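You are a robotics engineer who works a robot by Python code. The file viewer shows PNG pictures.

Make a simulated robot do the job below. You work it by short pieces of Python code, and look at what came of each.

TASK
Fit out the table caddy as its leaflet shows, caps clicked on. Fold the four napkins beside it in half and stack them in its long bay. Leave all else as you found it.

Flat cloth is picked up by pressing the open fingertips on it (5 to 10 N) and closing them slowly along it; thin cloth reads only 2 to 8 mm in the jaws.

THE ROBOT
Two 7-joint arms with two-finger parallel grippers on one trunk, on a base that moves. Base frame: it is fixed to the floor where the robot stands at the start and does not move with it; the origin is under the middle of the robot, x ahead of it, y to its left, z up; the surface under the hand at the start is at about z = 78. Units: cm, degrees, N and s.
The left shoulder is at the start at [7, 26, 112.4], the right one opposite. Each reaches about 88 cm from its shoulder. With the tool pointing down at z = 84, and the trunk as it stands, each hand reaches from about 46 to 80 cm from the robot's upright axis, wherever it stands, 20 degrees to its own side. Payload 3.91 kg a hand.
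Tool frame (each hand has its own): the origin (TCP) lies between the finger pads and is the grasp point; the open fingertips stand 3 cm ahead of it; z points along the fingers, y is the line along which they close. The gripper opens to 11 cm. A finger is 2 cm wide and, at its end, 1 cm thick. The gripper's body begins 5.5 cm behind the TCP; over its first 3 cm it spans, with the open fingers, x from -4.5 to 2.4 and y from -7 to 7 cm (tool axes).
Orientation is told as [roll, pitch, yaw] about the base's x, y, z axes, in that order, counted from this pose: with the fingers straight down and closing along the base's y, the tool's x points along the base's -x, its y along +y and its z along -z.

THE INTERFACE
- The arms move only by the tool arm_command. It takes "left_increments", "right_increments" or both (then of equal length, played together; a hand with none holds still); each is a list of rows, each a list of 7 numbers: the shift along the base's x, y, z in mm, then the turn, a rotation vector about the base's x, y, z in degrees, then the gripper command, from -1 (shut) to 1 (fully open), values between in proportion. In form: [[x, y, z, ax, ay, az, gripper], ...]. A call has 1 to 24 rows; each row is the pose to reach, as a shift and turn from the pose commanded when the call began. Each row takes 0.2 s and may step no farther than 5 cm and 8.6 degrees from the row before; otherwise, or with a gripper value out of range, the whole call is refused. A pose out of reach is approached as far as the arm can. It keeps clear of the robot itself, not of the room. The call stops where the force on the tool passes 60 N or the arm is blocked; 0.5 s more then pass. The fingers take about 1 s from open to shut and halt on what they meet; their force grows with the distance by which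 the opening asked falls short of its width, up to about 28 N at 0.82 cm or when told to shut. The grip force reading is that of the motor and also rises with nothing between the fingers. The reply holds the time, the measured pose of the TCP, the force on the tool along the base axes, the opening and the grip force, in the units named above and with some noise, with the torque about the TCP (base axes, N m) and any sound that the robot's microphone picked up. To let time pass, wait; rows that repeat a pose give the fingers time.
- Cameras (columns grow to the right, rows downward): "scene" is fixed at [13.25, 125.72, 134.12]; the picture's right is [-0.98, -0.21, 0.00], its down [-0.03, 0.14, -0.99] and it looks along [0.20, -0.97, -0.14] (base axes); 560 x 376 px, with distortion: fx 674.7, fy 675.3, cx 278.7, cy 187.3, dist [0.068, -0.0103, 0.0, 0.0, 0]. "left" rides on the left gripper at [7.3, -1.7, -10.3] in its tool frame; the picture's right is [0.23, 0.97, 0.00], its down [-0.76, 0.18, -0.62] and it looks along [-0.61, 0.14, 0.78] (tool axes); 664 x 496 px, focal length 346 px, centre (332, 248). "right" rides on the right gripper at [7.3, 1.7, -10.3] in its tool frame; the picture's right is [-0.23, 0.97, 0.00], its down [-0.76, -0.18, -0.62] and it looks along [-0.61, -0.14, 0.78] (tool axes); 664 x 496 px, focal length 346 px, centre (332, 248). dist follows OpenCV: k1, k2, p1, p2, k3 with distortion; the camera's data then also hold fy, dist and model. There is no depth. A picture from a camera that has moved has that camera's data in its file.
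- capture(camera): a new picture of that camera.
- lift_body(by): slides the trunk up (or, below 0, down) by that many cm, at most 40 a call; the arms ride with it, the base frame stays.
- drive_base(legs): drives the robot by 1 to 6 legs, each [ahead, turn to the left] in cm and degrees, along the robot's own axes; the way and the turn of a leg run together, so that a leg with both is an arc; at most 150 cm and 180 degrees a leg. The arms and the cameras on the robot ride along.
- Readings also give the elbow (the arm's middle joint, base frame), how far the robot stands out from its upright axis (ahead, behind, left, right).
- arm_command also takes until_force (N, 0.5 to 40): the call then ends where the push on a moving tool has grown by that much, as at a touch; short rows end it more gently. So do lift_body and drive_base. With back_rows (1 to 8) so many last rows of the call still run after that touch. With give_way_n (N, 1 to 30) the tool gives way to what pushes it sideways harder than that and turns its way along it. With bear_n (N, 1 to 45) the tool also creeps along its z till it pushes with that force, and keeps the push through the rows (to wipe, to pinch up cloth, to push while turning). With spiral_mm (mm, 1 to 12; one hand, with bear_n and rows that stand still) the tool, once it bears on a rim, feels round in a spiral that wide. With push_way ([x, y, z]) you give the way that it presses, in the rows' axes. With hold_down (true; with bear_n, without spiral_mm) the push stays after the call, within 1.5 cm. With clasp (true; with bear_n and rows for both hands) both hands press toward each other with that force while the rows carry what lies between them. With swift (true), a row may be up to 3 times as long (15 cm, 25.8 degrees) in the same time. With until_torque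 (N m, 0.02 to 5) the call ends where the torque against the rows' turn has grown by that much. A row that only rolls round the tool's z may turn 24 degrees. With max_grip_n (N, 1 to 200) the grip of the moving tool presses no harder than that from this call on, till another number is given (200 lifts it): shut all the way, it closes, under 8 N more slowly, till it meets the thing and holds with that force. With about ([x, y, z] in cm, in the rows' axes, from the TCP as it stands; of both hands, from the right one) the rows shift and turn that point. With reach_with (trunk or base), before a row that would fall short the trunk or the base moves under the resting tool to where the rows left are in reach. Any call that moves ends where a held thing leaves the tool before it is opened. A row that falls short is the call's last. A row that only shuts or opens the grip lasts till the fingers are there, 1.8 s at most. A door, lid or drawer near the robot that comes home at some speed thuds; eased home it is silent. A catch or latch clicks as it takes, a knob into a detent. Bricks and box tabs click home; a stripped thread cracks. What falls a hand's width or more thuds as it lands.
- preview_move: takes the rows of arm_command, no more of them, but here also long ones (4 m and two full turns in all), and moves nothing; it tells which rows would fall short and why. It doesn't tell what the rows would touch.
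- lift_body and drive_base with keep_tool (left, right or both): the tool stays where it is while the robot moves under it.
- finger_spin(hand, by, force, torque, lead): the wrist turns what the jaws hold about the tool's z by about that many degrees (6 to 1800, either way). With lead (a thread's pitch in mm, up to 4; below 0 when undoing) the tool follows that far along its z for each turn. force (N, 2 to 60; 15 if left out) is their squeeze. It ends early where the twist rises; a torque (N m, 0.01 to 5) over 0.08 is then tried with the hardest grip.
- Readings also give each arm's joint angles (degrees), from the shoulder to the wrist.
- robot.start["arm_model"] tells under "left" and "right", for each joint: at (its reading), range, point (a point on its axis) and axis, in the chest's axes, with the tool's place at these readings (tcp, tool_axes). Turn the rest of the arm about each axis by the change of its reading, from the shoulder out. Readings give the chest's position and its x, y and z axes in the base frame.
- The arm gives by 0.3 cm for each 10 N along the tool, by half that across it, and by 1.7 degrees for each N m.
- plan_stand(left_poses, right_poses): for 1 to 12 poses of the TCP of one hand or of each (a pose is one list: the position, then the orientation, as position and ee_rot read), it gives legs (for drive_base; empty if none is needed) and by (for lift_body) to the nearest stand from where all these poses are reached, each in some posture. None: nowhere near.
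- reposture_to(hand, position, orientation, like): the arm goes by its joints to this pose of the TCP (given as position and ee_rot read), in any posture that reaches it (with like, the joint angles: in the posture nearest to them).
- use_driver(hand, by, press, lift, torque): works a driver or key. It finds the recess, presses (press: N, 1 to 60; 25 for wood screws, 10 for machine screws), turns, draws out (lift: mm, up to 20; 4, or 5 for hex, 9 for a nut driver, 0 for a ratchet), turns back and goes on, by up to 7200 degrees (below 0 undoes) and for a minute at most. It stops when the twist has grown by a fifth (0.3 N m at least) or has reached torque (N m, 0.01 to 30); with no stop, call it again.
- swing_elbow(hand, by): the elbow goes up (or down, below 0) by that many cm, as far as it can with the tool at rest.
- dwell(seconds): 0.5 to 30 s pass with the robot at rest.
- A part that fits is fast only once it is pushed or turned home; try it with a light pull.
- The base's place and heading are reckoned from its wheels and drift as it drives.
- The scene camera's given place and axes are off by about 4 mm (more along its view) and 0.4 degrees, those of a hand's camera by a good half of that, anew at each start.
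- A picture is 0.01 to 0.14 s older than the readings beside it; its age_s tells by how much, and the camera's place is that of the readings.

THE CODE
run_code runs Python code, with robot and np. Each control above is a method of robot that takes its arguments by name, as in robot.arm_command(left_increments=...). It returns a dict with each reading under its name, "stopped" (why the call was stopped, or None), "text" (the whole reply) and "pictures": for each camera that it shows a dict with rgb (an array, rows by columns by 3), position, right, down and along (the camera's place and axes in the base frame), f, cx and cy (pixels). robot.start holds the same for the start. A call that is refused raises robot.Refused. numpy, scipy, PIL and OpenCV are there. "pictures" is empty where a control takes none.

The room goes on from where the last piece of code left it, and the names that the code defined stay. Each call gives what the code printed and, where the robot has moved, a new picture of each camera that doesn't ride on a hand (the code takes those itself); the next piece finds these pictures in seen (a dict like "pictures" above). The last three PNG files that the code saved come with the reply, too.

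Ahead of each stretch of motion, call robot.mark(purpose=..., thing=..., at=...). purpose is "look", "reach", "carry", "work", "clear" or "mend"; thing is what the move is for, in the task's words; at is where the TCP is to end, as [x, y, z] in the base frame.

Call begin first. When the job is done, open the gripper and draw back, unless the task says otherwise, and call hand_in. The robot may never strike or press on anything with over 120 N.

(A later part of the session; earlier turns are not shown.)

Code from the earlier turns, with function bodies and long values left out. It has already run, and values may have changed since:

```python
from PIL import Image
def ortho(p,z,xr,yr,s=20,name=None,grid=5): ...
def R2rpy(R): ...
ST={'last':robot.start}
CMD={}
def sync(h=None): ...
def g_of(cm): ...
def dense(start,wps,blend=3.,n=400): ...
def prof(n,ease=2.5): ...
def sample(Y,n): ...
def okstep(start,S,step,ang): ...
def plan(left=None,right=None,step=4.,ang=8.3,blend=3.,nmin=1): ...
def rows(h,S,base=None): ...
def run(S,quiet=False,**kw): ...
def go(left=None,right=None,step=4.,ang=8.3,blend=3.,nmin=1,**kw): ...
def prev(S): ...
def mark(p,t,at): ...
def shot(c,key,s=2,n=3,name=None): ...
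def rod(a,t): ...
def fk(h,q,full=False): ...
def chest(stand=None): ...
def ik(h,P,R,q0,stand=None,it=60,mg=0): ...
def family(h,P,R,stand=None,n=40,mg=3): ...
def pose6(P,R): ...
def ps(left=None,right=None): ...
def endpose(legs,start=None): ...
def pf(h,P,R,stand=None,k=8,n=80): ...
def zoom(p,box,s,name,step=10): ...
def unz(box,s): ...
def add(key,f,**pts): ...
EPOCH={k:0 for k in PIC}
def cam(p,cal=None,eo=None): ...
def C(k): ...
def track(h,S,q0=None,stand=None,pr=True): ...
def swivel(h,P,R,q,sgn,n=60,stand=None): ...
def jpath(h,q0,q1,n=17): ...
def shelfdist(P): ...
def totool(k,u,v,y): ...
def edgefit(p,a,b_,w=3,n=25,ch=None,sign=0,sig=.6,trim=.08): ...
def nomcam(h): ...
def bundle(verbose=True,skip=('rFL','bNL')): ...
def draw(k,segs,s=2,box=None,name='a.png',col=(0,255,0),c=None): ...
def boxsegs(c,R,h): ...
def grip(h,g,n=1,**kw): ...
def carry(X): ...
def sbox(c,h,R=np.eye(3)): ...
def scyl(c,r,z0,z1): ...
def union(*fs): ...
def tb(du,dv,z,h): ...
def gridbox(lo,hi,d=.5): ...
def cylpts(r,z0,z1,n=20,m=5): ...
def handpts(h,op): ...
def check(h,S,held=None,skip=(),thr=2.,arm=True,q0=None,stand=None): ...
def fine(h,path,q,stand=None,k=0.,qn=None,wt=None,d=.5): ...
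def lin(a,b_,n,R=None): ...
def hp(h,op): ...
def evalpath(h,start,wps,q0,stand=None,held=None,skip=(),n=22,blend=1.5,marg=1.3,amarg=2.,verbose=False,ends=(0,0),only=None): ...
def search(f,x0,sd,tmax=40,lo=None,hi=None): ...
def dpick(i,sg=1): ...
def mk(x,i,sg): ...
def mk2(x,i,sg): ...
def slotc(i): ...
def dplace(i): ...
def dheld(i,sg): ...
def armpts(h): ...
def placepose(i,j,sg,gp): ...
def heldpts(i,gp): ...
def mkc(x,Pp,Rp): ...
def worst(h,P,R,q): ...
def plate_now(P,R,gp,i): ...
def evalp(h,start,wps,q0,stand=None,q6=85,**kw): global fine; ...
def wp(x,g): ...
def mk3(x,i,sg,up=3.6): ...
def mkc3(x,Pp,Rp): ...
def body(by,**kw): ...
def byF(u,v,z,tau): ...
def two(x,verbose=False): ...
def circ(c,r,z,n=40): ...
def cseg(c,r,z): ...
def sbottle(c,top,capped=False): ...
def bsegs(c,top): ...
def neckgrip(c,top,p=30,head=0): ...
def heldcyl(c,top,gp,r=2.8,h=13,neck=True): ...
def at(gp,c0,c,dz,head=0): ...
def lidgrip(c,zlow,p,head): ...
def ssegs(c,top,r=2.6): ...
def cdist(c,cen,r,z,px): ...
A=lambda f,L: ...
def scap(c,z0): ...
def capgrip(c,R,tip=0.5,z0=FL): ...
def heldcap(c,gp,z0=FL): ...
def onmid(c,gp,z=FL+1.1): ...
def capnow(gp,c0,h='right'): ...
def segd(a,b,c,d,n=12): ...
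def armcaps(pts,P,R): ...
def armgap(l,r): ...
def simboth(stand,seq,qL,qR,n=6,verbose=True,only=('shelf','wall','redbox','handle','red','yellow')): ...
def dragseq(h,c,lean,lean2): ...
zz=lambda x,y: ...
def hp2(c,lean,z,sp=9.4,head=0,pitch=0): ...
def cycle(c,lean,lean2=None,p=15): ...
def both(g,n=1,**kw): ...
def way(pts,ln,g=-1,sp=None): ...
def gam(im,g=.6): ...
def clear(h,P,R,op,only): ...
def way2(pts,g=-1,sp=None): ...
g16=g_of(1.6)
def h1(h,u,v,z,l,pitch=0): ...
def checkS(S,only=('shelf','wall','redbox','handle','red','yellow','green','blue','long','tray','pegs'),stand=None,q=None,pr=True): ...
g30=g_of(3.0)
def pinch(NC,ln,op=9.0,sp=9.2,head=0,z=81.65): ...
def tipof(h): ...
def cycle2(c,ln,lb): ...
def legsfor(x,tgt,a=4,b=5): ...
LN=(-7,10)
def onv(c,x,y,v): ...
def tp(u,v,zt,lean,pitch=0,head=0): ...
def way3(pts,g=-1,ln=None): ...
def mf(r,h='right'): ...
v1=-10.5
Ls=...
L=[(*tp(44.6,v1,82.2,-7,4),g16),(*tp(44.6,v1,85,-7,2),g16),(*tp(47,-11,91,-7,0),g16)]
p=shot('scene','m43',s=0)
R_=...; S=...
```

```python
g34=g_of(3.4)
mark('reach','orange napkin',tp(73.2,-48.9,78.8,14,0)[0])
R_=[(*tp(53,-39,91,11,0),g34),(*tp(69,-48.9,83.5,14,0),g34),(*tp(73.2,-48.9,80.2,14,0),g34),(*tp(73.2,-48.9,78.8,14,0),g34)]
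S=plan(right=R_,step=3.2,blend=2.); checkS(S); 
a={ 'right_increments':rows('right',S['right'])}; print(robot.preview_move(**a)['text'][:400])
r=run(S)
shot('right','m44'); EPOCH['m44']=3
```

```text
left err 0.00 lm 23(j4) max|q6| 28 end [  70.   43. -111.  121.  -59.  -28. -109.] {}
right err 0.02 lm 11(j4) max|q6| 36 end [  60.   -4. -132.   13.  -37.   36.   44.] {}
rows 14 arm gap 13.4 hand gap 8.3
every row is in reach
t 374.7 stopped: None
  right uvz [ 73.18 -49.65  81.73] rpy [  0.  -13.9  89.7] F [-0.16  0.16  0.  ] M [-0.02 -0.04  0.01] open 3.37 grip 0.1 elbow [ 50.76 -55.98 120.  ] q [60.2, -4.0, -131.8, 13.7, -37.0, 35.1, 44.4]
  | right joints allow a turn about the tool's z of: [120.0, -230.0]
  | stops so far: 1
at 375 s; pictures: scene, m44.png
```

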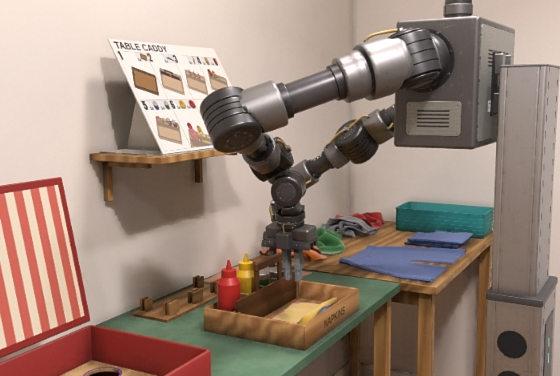

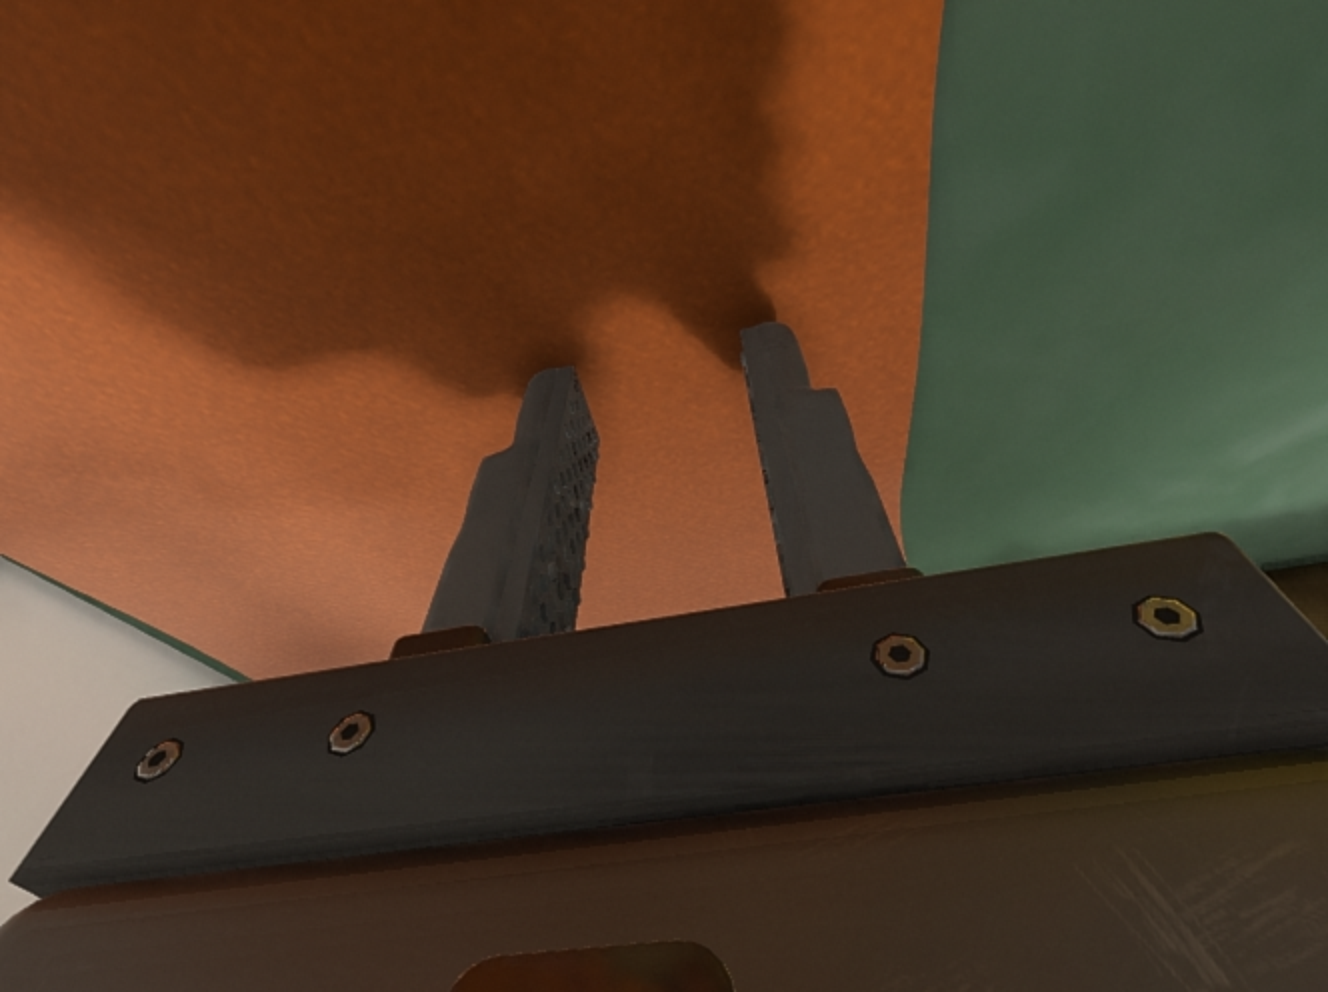

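```python
mark('work','orange napkin',tp(49.7,-49.3,78.5,14,0)[0])
d=[0,0,0,0]+list(np.cumsum([0.4,0.8]+[1.32]*16+[0.8,0.4]))
S={'right':[(*tp(73.2-x,-48.9-0.4*x/23.5,78.8,14,0),g34) for x in d]}
checkS(S); r=run(S,bear_n=3.5); print(mf(r))
shot('right','m45'); EPOCH['m45']=3
ortho(C('m45'),78.5,(38,76),(-68,-32),s=22,grid=2,name='o.png')
```

```text
left err 0.00 lm 23(j4) max|q6| 28 end [  69.   43. -111.  121.  -59.  -28. -109.] {}
right err 0.02 lm 12(j4) max|q6| 36 end [ 43.  31. -88.  92. -52. -30.  44.] {}
rows 24 arm gap 35.9 hand gap 31.9
t 380.0 stopped: None
  right uvz [ 49.84 -49.92  81.32] rpy [ -0.2 -14.   89.8] F [3.01 0.1  4.7 ] M [-0.04 -0.05  0.03] open 3.33 grip 0.1 elbow [ 42.66 -77.59 115.7 ] q [43.5, 30.6, -89.8, 91.5, -50.3, -30.0, 43.7]
  | right joints allow a turn about the tool's z of: [160.0, -240.0]
  | stops so far: 1
[ 2.9 -0.8  4.7]
at 380 s; pictures: scene, m45.png, o.png
```

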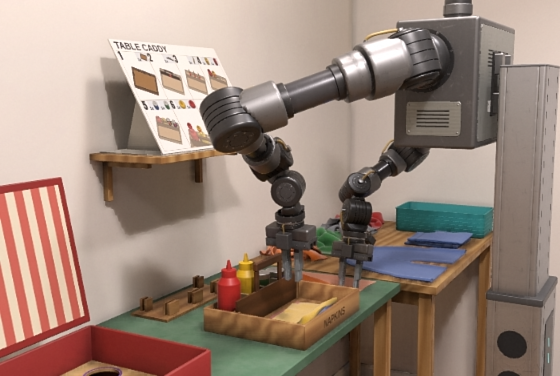

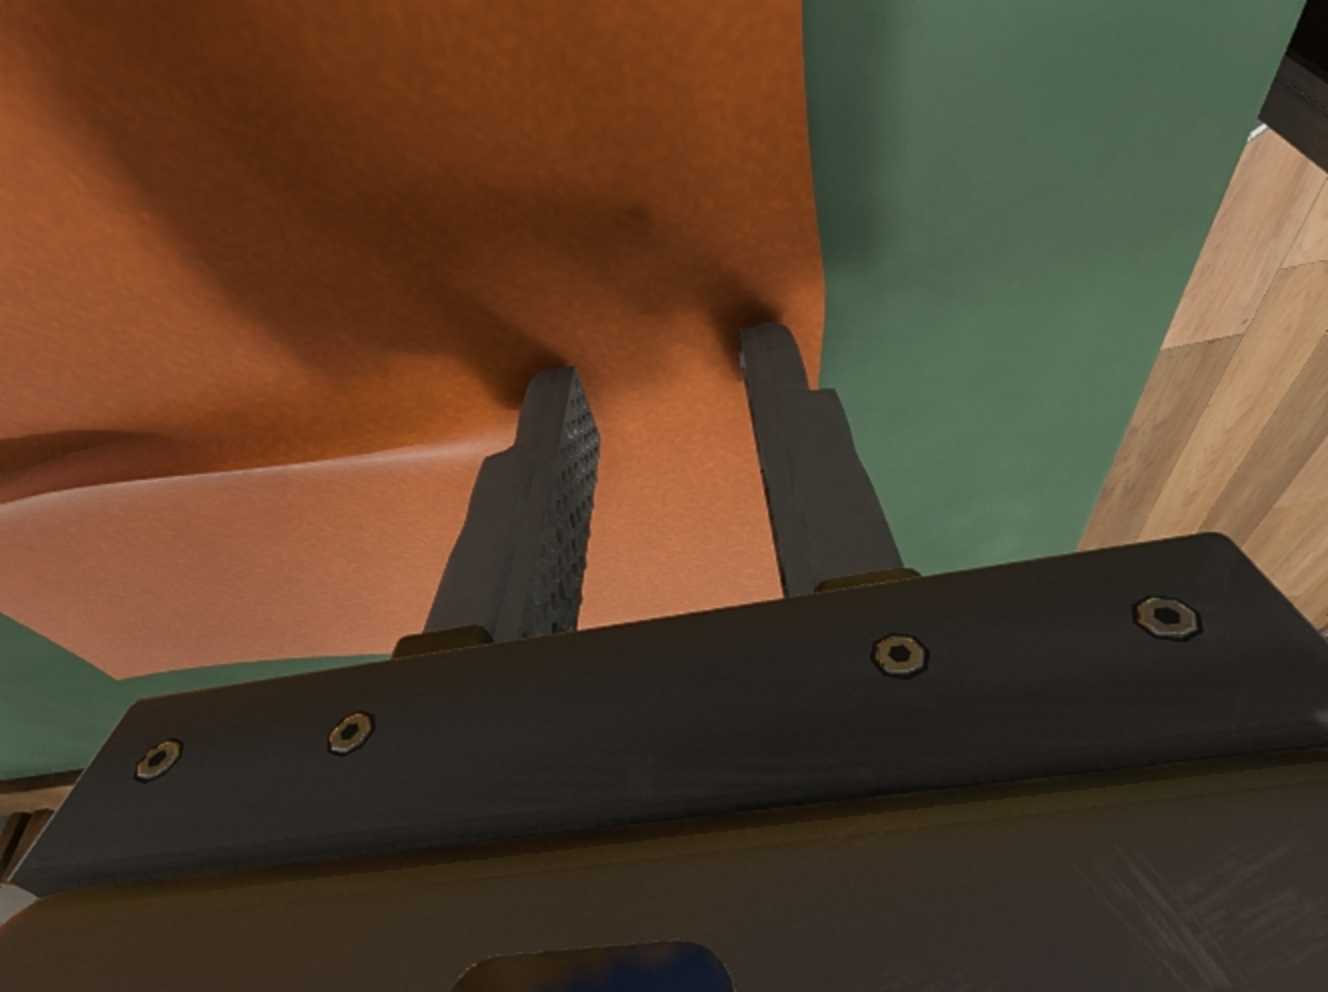

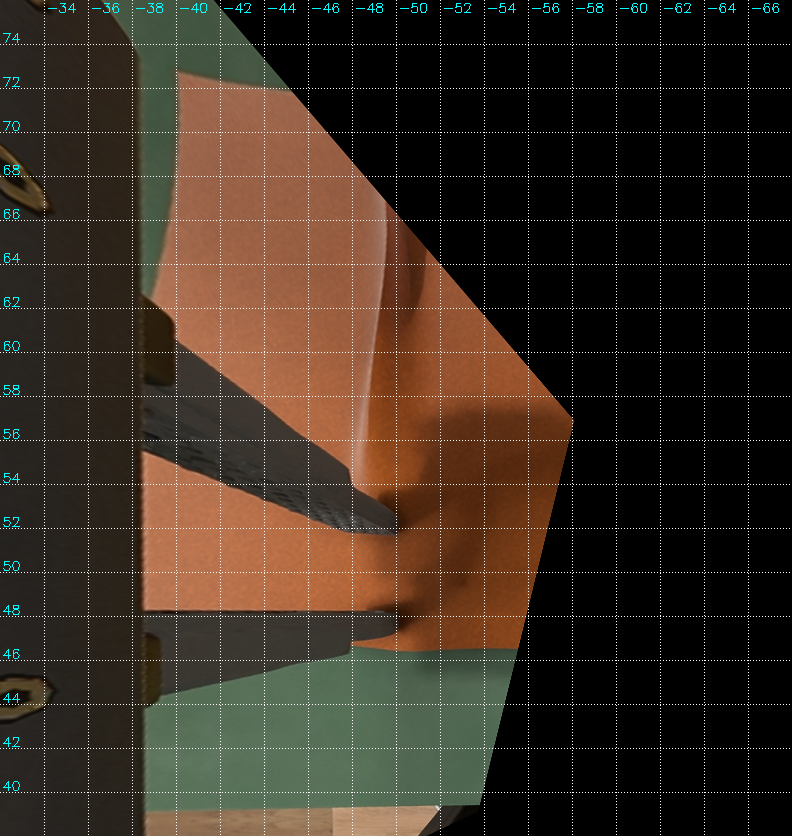

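```python
sync()
mark('reach','orange napkin',tp(59,-58,78.6,10,0)[0])
L=[(*tp(48,-18,92,-6,0),g16),(*tp(54,-34,91.5,-5,0),g34),(*tp(58,-41,89,-5,0),g34)]
R_=[(*tp(50.3,-49.6,82,13,0),g34),(*tp(55,-55,88,11,0),g34),(*tp(58.5,-59.5,90,10,0),g34)]
S=plan(left=L,right=R_,step=3.0,blend=2.); checkS(S); r=run(S)
shot('left','m46'); shot('right','m47'); EPOCH['m46']=EPOCH['m47']=3
a=ortho(C('m46'),78.5,(40,78),(-54,-30),s=22,grid=2); b=ortho(C('m47'),78.5,(40,78),(-66,-32),s=22,grid=2)
Image.fromarray(np.hstack([a,b])).save('o.png')
```

```text
left err 0.01 lm 15(j2) max|q6| 29 end [  70.   -8. -108.   69.  -64.  -12. -103.] {}
right err 0.02 lm 16(j5) max|q6| 30 end [ 59.  41. -85.  96. -68. -18.  48.] {}
rows 13 arm gap 12.9 hand gap 7.7
t 383.0 stopped: None
  left uvz [ 58.07 -40.79  92.04] rpy [ 0.5  5.3 90. ] F [-0.09  0.29 -0.9 ] M [-0.05 -0.01  0.  ] open 3.29 grip 0.2 elbow [ 53.97 -17.04 127.2 ] q [70.5, -7.8, -107.6, 69.1, -64.2, -11.3, -103.4]
  right uvz [ 58.31 -60.    92.82] rpy [ 0.3 -9.8 89.9] F [-0.19  0.26 -0.2 ] M [-0.03 -0.04  0.02] open 3.37 grip 0.2 elbow [ 45.46 -83.21 124.6 ] q [58.3, 40.5, -83.6, 95.7, -69.2, -18.4, 48.0]
  | left joints allow a turn about the tool's z of: [90.0, -290.0]
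  | right joints allow a turn about the tool's z of: [130.0, -230.0]
  | stops so far: 1
at 383 s; pictures: scene, m46.png, m47.png, o.png
```

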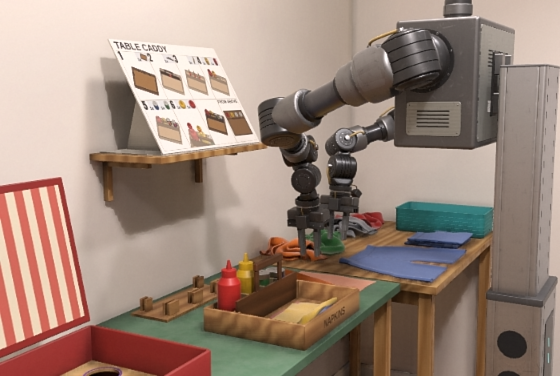

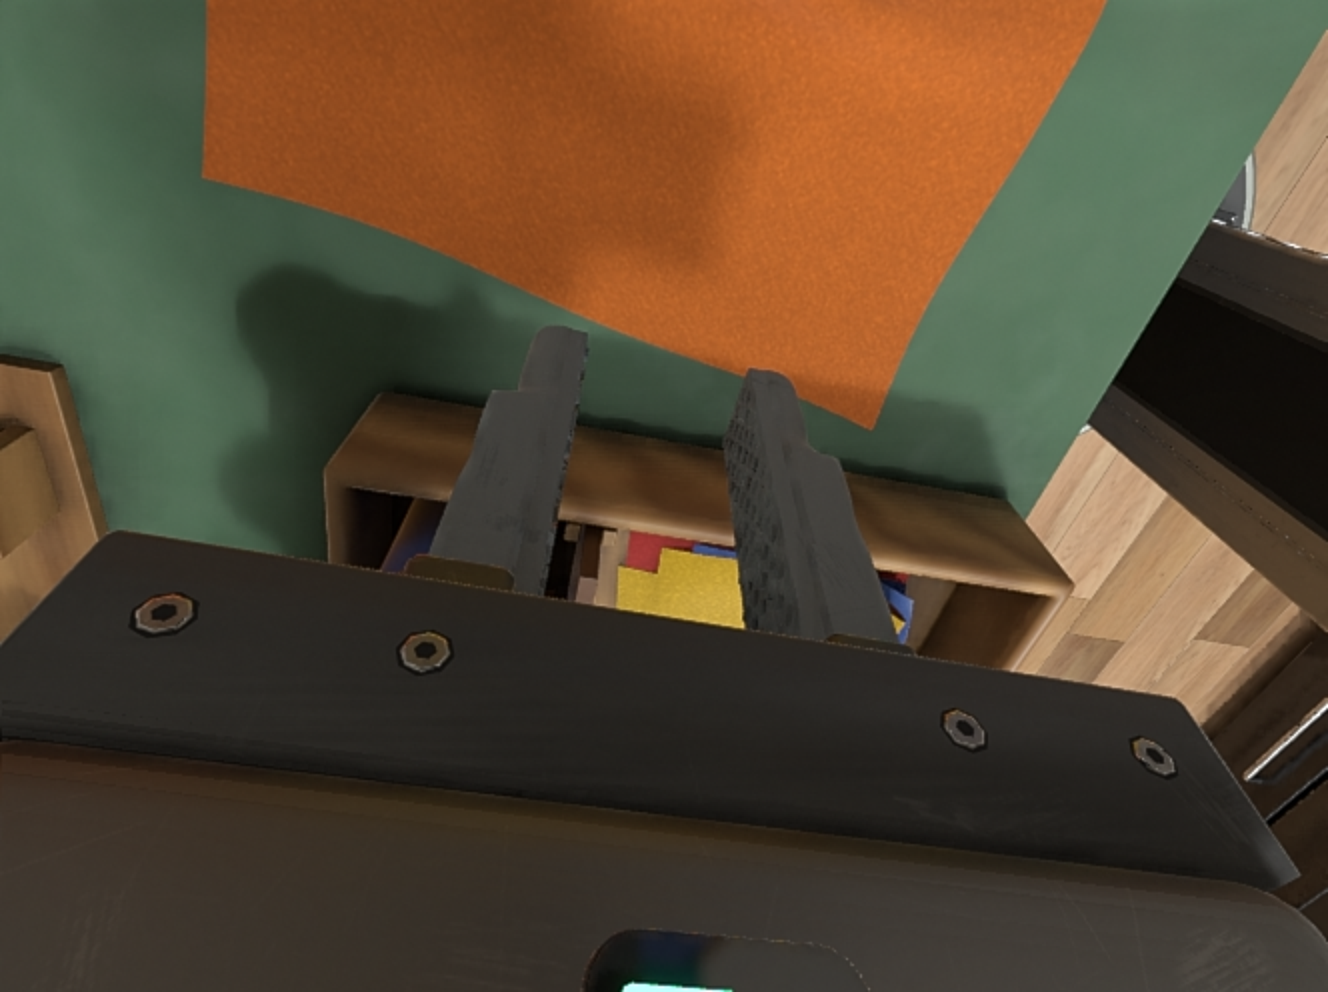

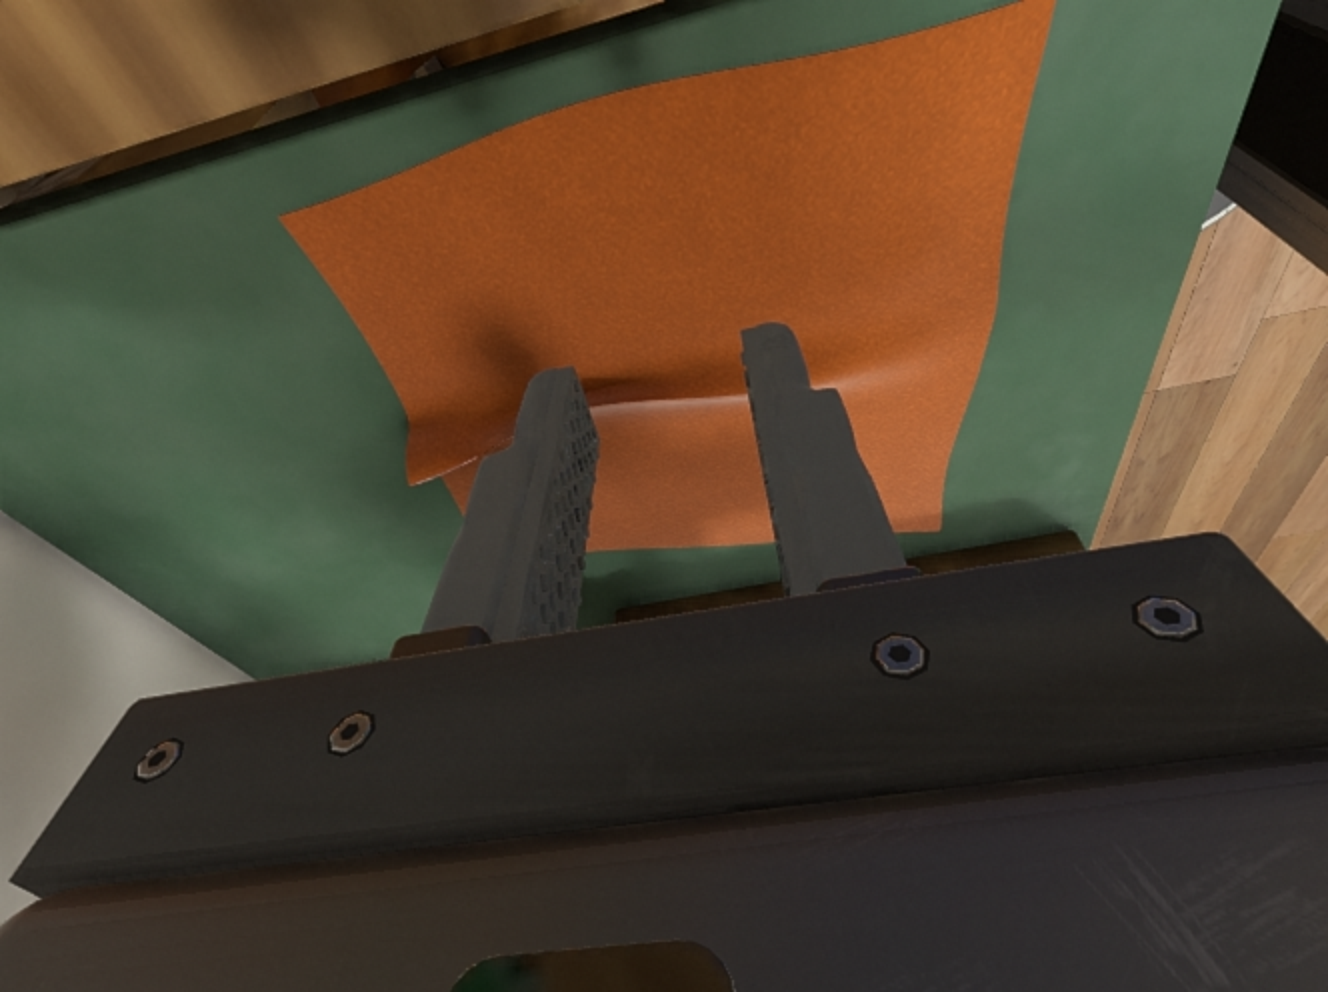

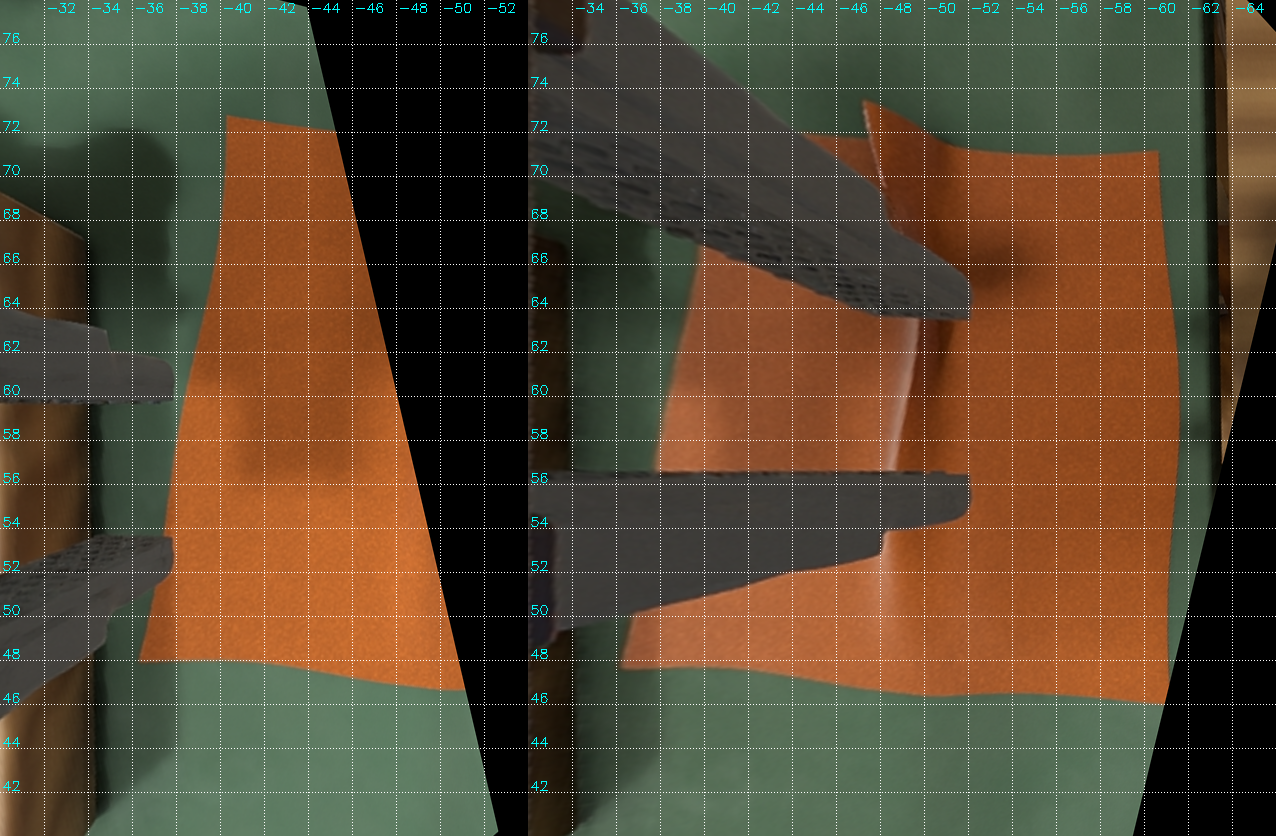

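```python
LN=(-5,10)
PR=tp(58.65,-57.8,78.8,10,0,head=0.5)
L=[(*tp(59.7,-41.9,82,-5,0,head=-8),g34),(*tp(59.9,-42.0,78.72,-5,0,head=-9),g34)]
R_=[(*tp(58.65,-58.0,82,10,0,head=0.5),g34),(*PR,g34)]
S=plan(left=L,right=R_,step=2.0,ang=4,blend=2.); q=checkS(S); r=run(S,quiet=True)
mark('work','orange napkin',tp(58.45,-39.8,78.5,-5,0)[0])
ts=[0,0,0,0]+list(np.linspace(0,1,8)[1:])+[1,1]
def lp(t):
    a=np.radians(9.8*t); c,s=np.cos(a),np.sin(a); x,y=13.4,7.5
    return tp(46.5+c*x-s*y,-49.5+s*x+c*y,78.72,-5,0,head=-9+9.3*t)
S={'left':[(*lp(t),g34) for t in ts],'right':[(*PR,g34) for t in ts]}
checkS(S); r=run(S,bear_n=4); sync(); print(tipof('left'),tipof('right'))
shot('left','m48'); shot('right','m49'); EPOCH['m48']=EPOCH['m49']=3
a=ortho(C('m48'),78.5,(40,78),(-54,-30),s=22,grid=2); b=ortho(C('m49'),78.5,(40,78),(-66,-42),s=22,grid=2)
Image.fromarray(np.hstack([a,b])).save('o.png')
```

```text
left err 0.01 lm 4(j2) max|q6| 12 end [  60.  -19. -120.   35.  -52.    1. -128.] {}
right err 0.01 lm 16(j5) max|q6| 20 end [ 50.  32. -88.  76. -55. -19.  33.] {}
rows 8 arm gap 10.2 hand gap 4.8
left err 0.02 lm 3(j2) max|q6| 8 end [  60.  -12. -115.   48.  -53.   -8. -117.] {'body/long': 1.2}
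right err 0.00 lm 30(j5) max|q6| 18 end [ 50.  32. -88.  76. -54. -18.  33.] {}
rows 13 arm gap 10.2 hand gap 4.8
t 387.7 stopped: None
  left uvz [ 58.52 -39.83  81.26] rpy [-0.1  5.4 89.9] F [ 1.4  -3.12  4.1 ] M [-0.1  -0.05 -0.01] open 3.26 grip 0.1 elbow [ 49.86 -20.   120.9 ] q [59.3, -12.7, -116.0, 46.3, -51.6, -7.4, -117.6]
  right uvz [ 58.41 -58.29  81.27] rpy [ 0.3 -9.8 90.3] F [-0.54 -0.27  3.8 ] M [-0.01 -0.09 -0.01] open 3.37 grip 0.1 elbow [ 44.95 -78.24 118.8 ] q [49.6, 31.8, -88.3, 74.7, -54.0, -18.2, 32.4]
  | left joints allow a turn about the tool's z of: [80.0, -250.0]
  | right joints allow a turn about the tool's z of: [310.0, -230.0]
  | stops so far: 1
[ 58.52 -40.12  78.27] [ 58.4  -57.78  78.31]
at 388 s; pictures: scene, m48.png, m49.png, o.png
```

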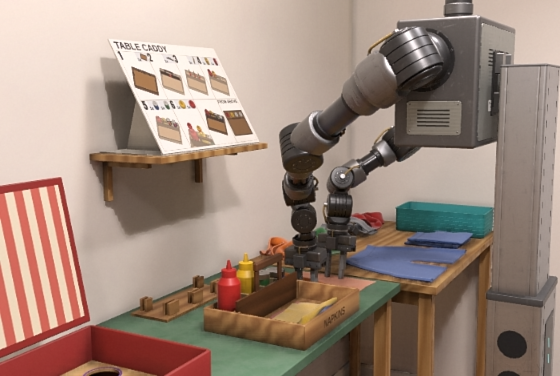

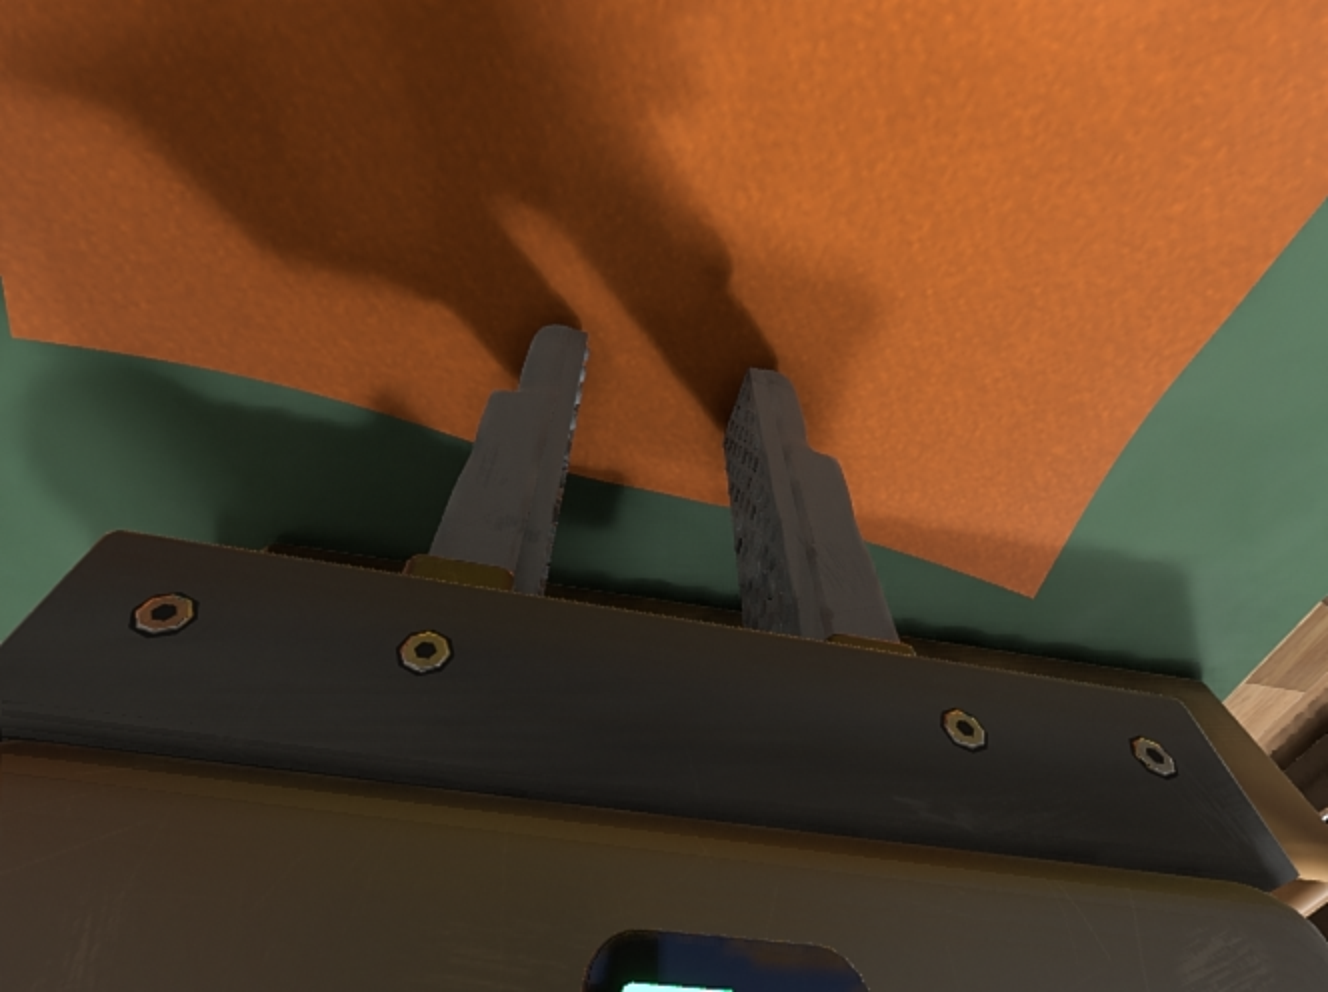

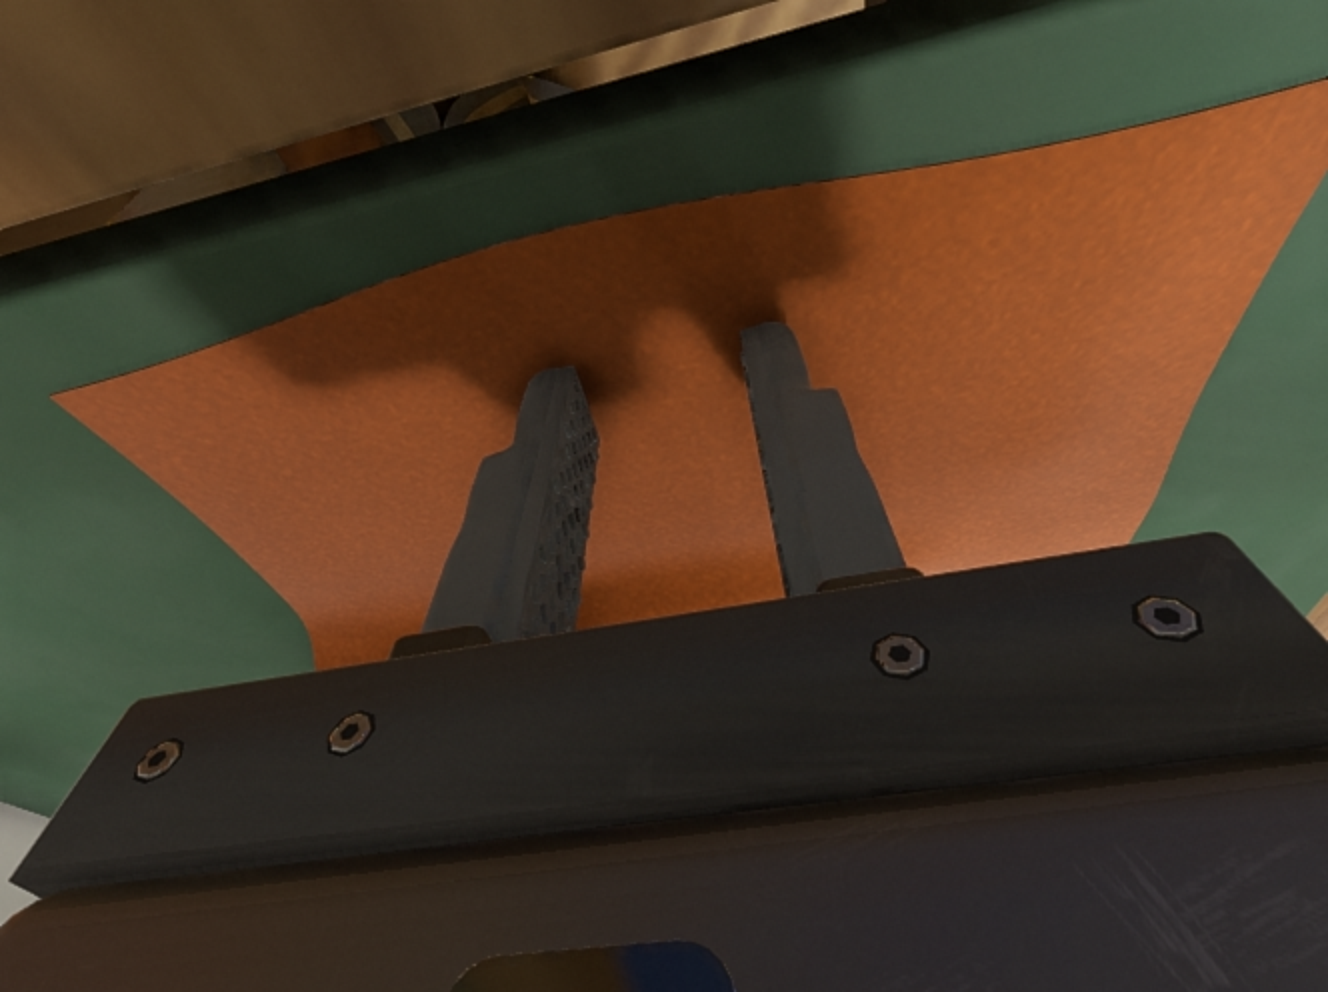

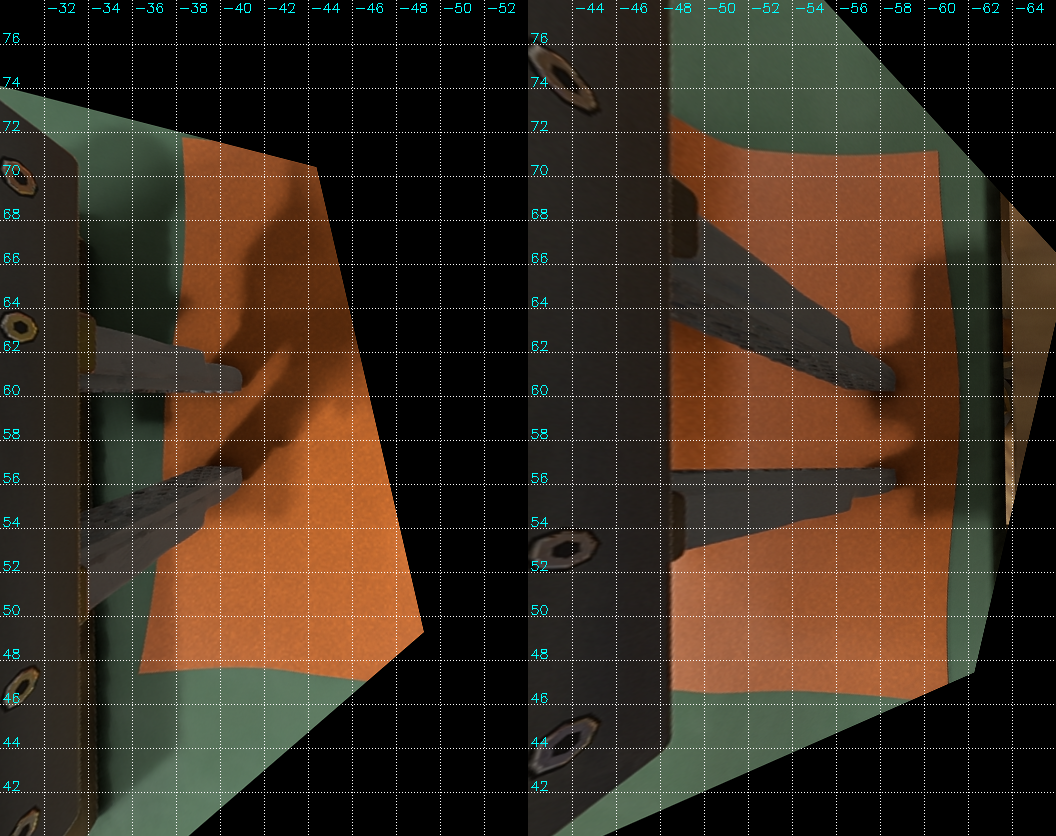

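```python
mark('mend','orange napkin',tp(59.3,-40.2,78.4,-5,0)[0])
Ls=[(*tp(58.55,-40.1,78.9,-5,0,head=0),g34),(*tp(59.3,-40.9,79.2,-5,0,head=-2),g34),(*tp(59.95,-41.6,79.0,-5,0,head=-4.5),g34),(*tp(59.95,-41.6,78.55,-5,0,head=-4.5),g34)]
checkS({'left':Ls}); r=run({'left':Ls},quiet=True)
ts=[0,0,0,0,0.33,0.67,1]
Ls=[(*tp(59.95-0.75*t,-41.6+1.35*t,78.55,-5,0,head=-4.5+4.8*t),g34) for t in ts]
r=run({'left':Ls},bear_n=1.5); sync(); print(tipof('left'),tipof('right'))
shot('left','m50'); shot('right','m51'); EPOCH['m50']=EPOCH['m51']=3
a=ortho(C('m50'),78.5,(40,78),(-54,-30),s=22,grid=2); b=ortho(C('m51'),78.5,(40,78),(-66,-42),s=22,grid=2)
Image.fromarray(np.hstack([a,b])).save('o.png')
```

```text
left err 0.02 lm 5(j2) max|q6| 8 end [  59.  -18. -119.   35.  -52.   -0. -124.] {'body/long': 1.5}
right err 0.00 lm 30(j5) max|q6| 18 end [ 50.  32. -88.  75. -54. -18.  32.] {}
rows 4 arm gap 10.6 hand gap 5.5
t 390.7 stopped: None
  left uvz [ 59.09 -39.93  81.26] rpy [ 0.   4.9 90.6] F [ 0.66 -2.1   2.  ] M [-0.02 -0.09 -0.02] open 3.29 grip 0.4 elbow [ 49.57 -20.73 121.  ] q [59.2, -13.9, -116.2, 43.2, -52.1, -6.0, -118.1]
  | left joints allow a turn about the tool's z of: [80.0, -250.0]
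  | stops so far: 1
[ 59.1  -40.18  78.27] [ 58.4  -57.78  78.31]
at 391 s; pictures: scene, m50.png, m51.png, o.png
```

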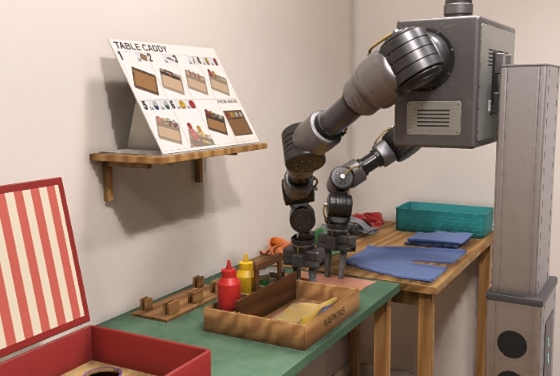

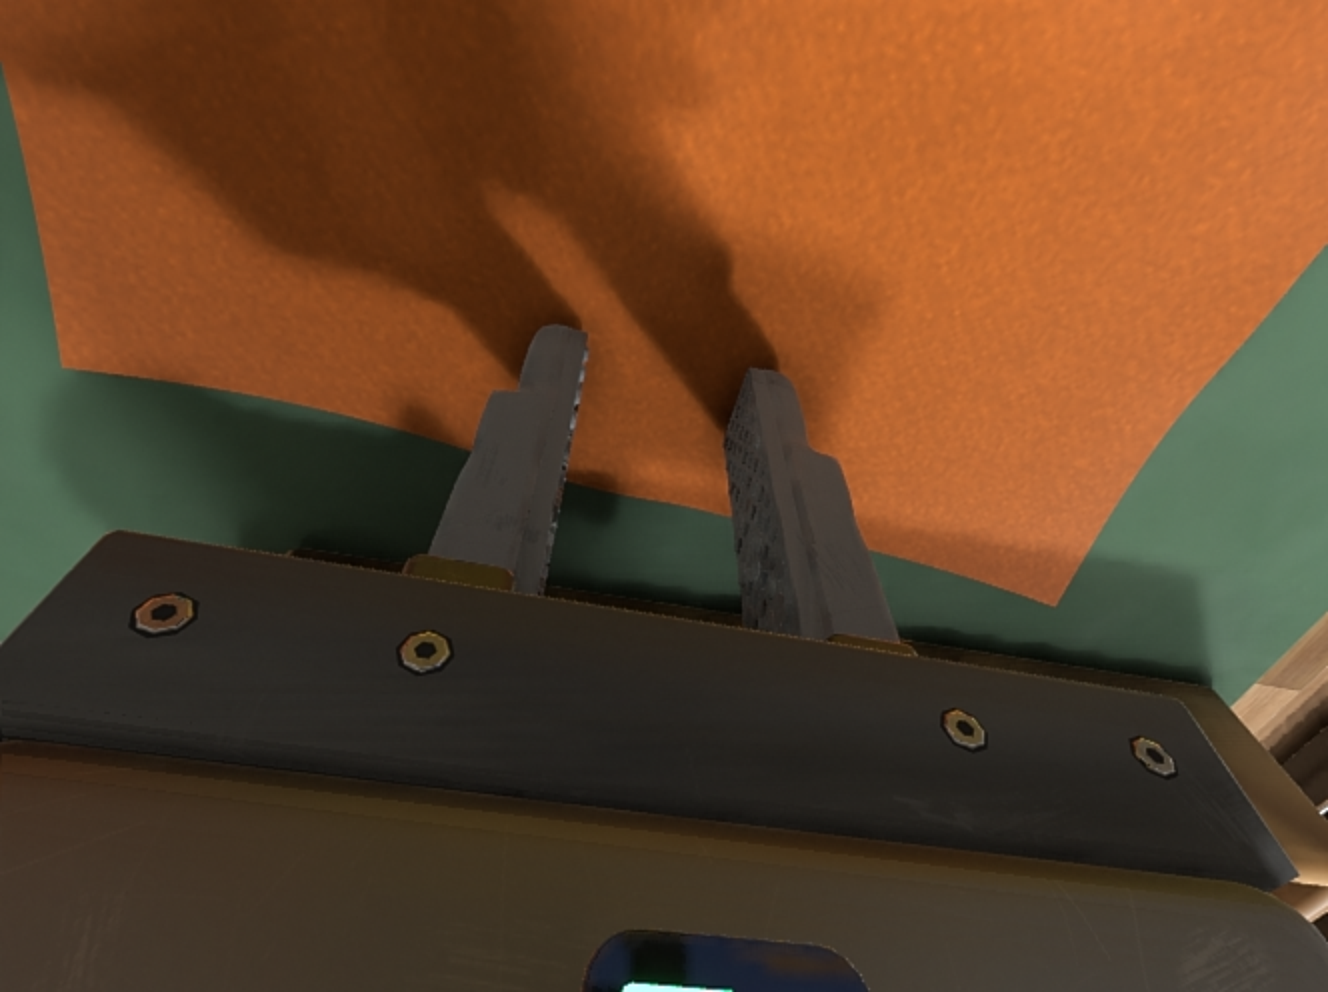

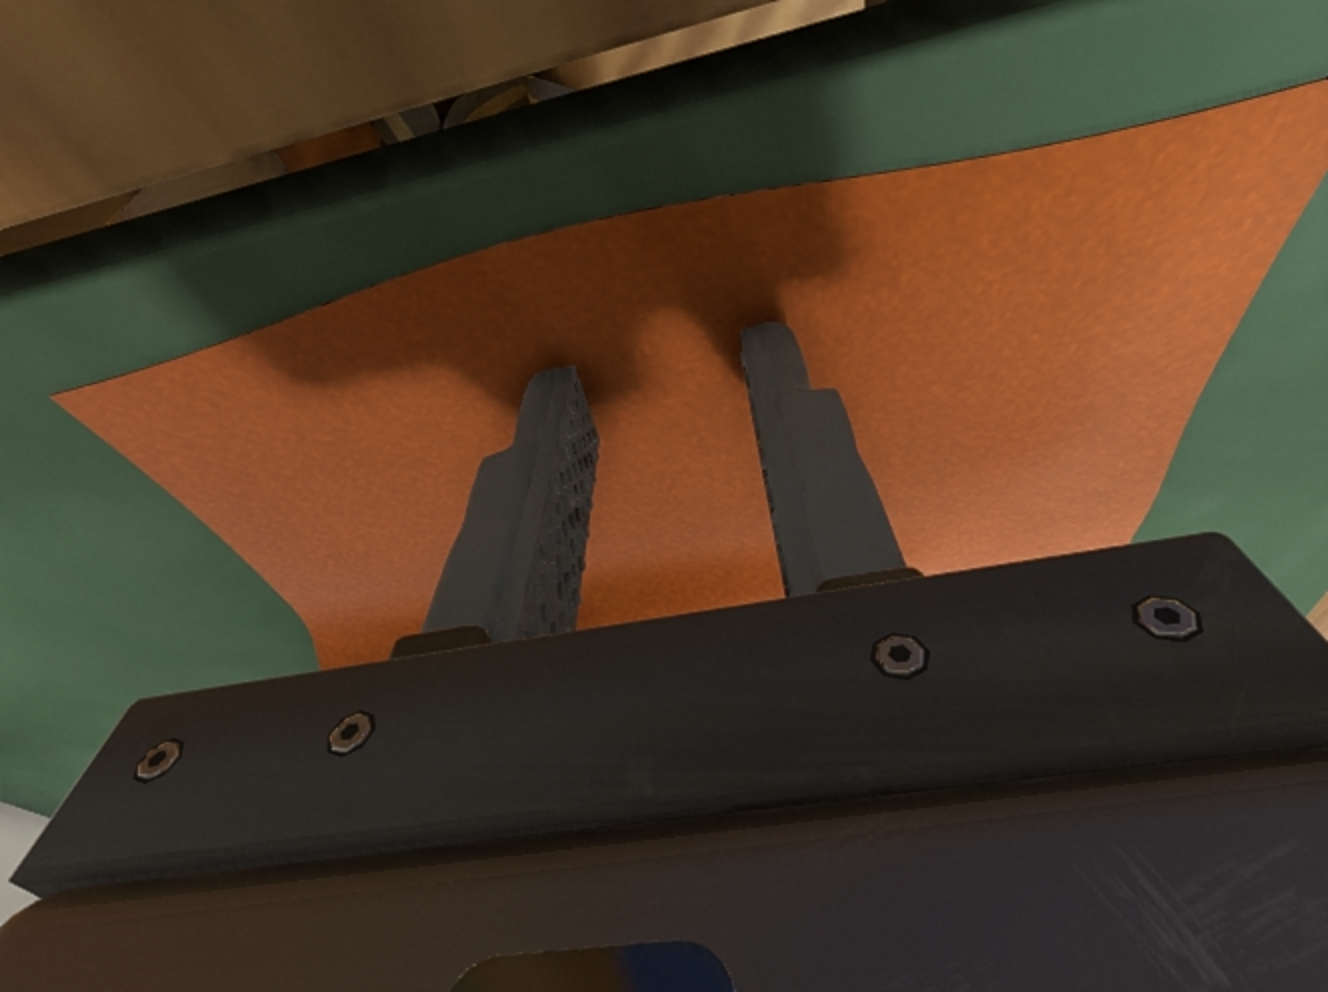

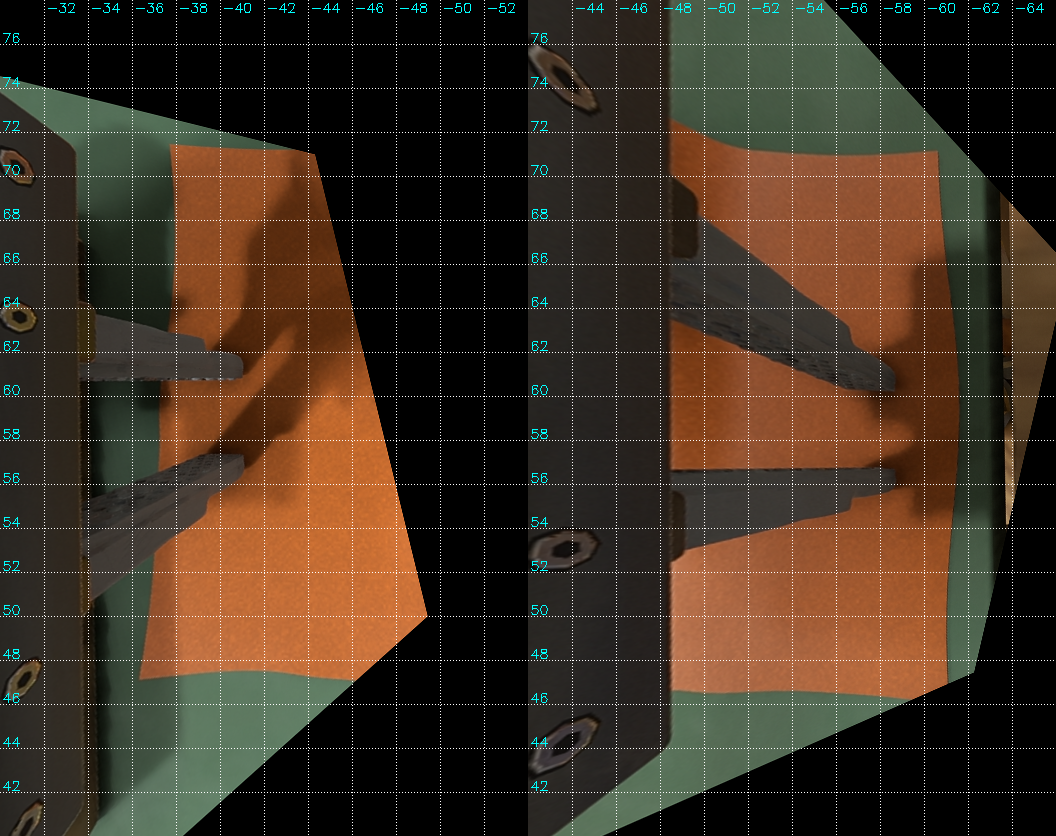

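```python
mark('reach','orange napkin',CMD['right'][0])
ramp=[g34]*4+[g_of(x) for x in (2.8,2.2,1.6,1.0)]+[-1,-1]
r=both(ramp,bear_n=7); sync(); print(tipof('left'),tipof('right'))
shot('left','m52'); shot('right','m53'); EPOCH['m52']=EPOCH['m53']=3
a=ortho(C('m52'),78.5,(40,78),(-54,-30),s=22,grid=2); b=ortho(C('m53'),78.5,(40,78),(-66,-42),s=22,grid=2)
Image.fromarray(np.hstack([a,b])).save('o.png')
```

```text
t 398.2 stopped: None
  left uvz [ 59.16 -39.81  81.26] rpy [ 0.3  4.9 90.9] F [-0.31  0.32  7.2 ] M [ 0.01 -0.04 -0.01] open 0.18 grip 28.1 elbow [ 49.51 -20.85 121.  ] q [59.1, -14.1, -116.3, 42.4, -52.2, -5.3, -118.3]
  right uvz [ 58.49 -58.21  81.26] rpy [ -0.3 -10.1  90.9] F [0.92 0.39 6.7 ] M [-0.06 -0.05  0.02] open 0.22 grip 4.7 elbow [ 44.89 -78.36 118.7 ] q [49.5, 31.9, -88.3, 74.8, -53.4, -18.3, 31.6]
  | left joints allow a turn about the tool's z of: [80.0, -250.0]
  | right joints allow a turn about the tool's z of: [310.0, -230.0]
  | stops so far: 1
[ 59.15 -40.07  78.27] [ 58.5  -57.69  78.31]
at 398 s; pictures: scene, m52.png, m53.png, o.png
```

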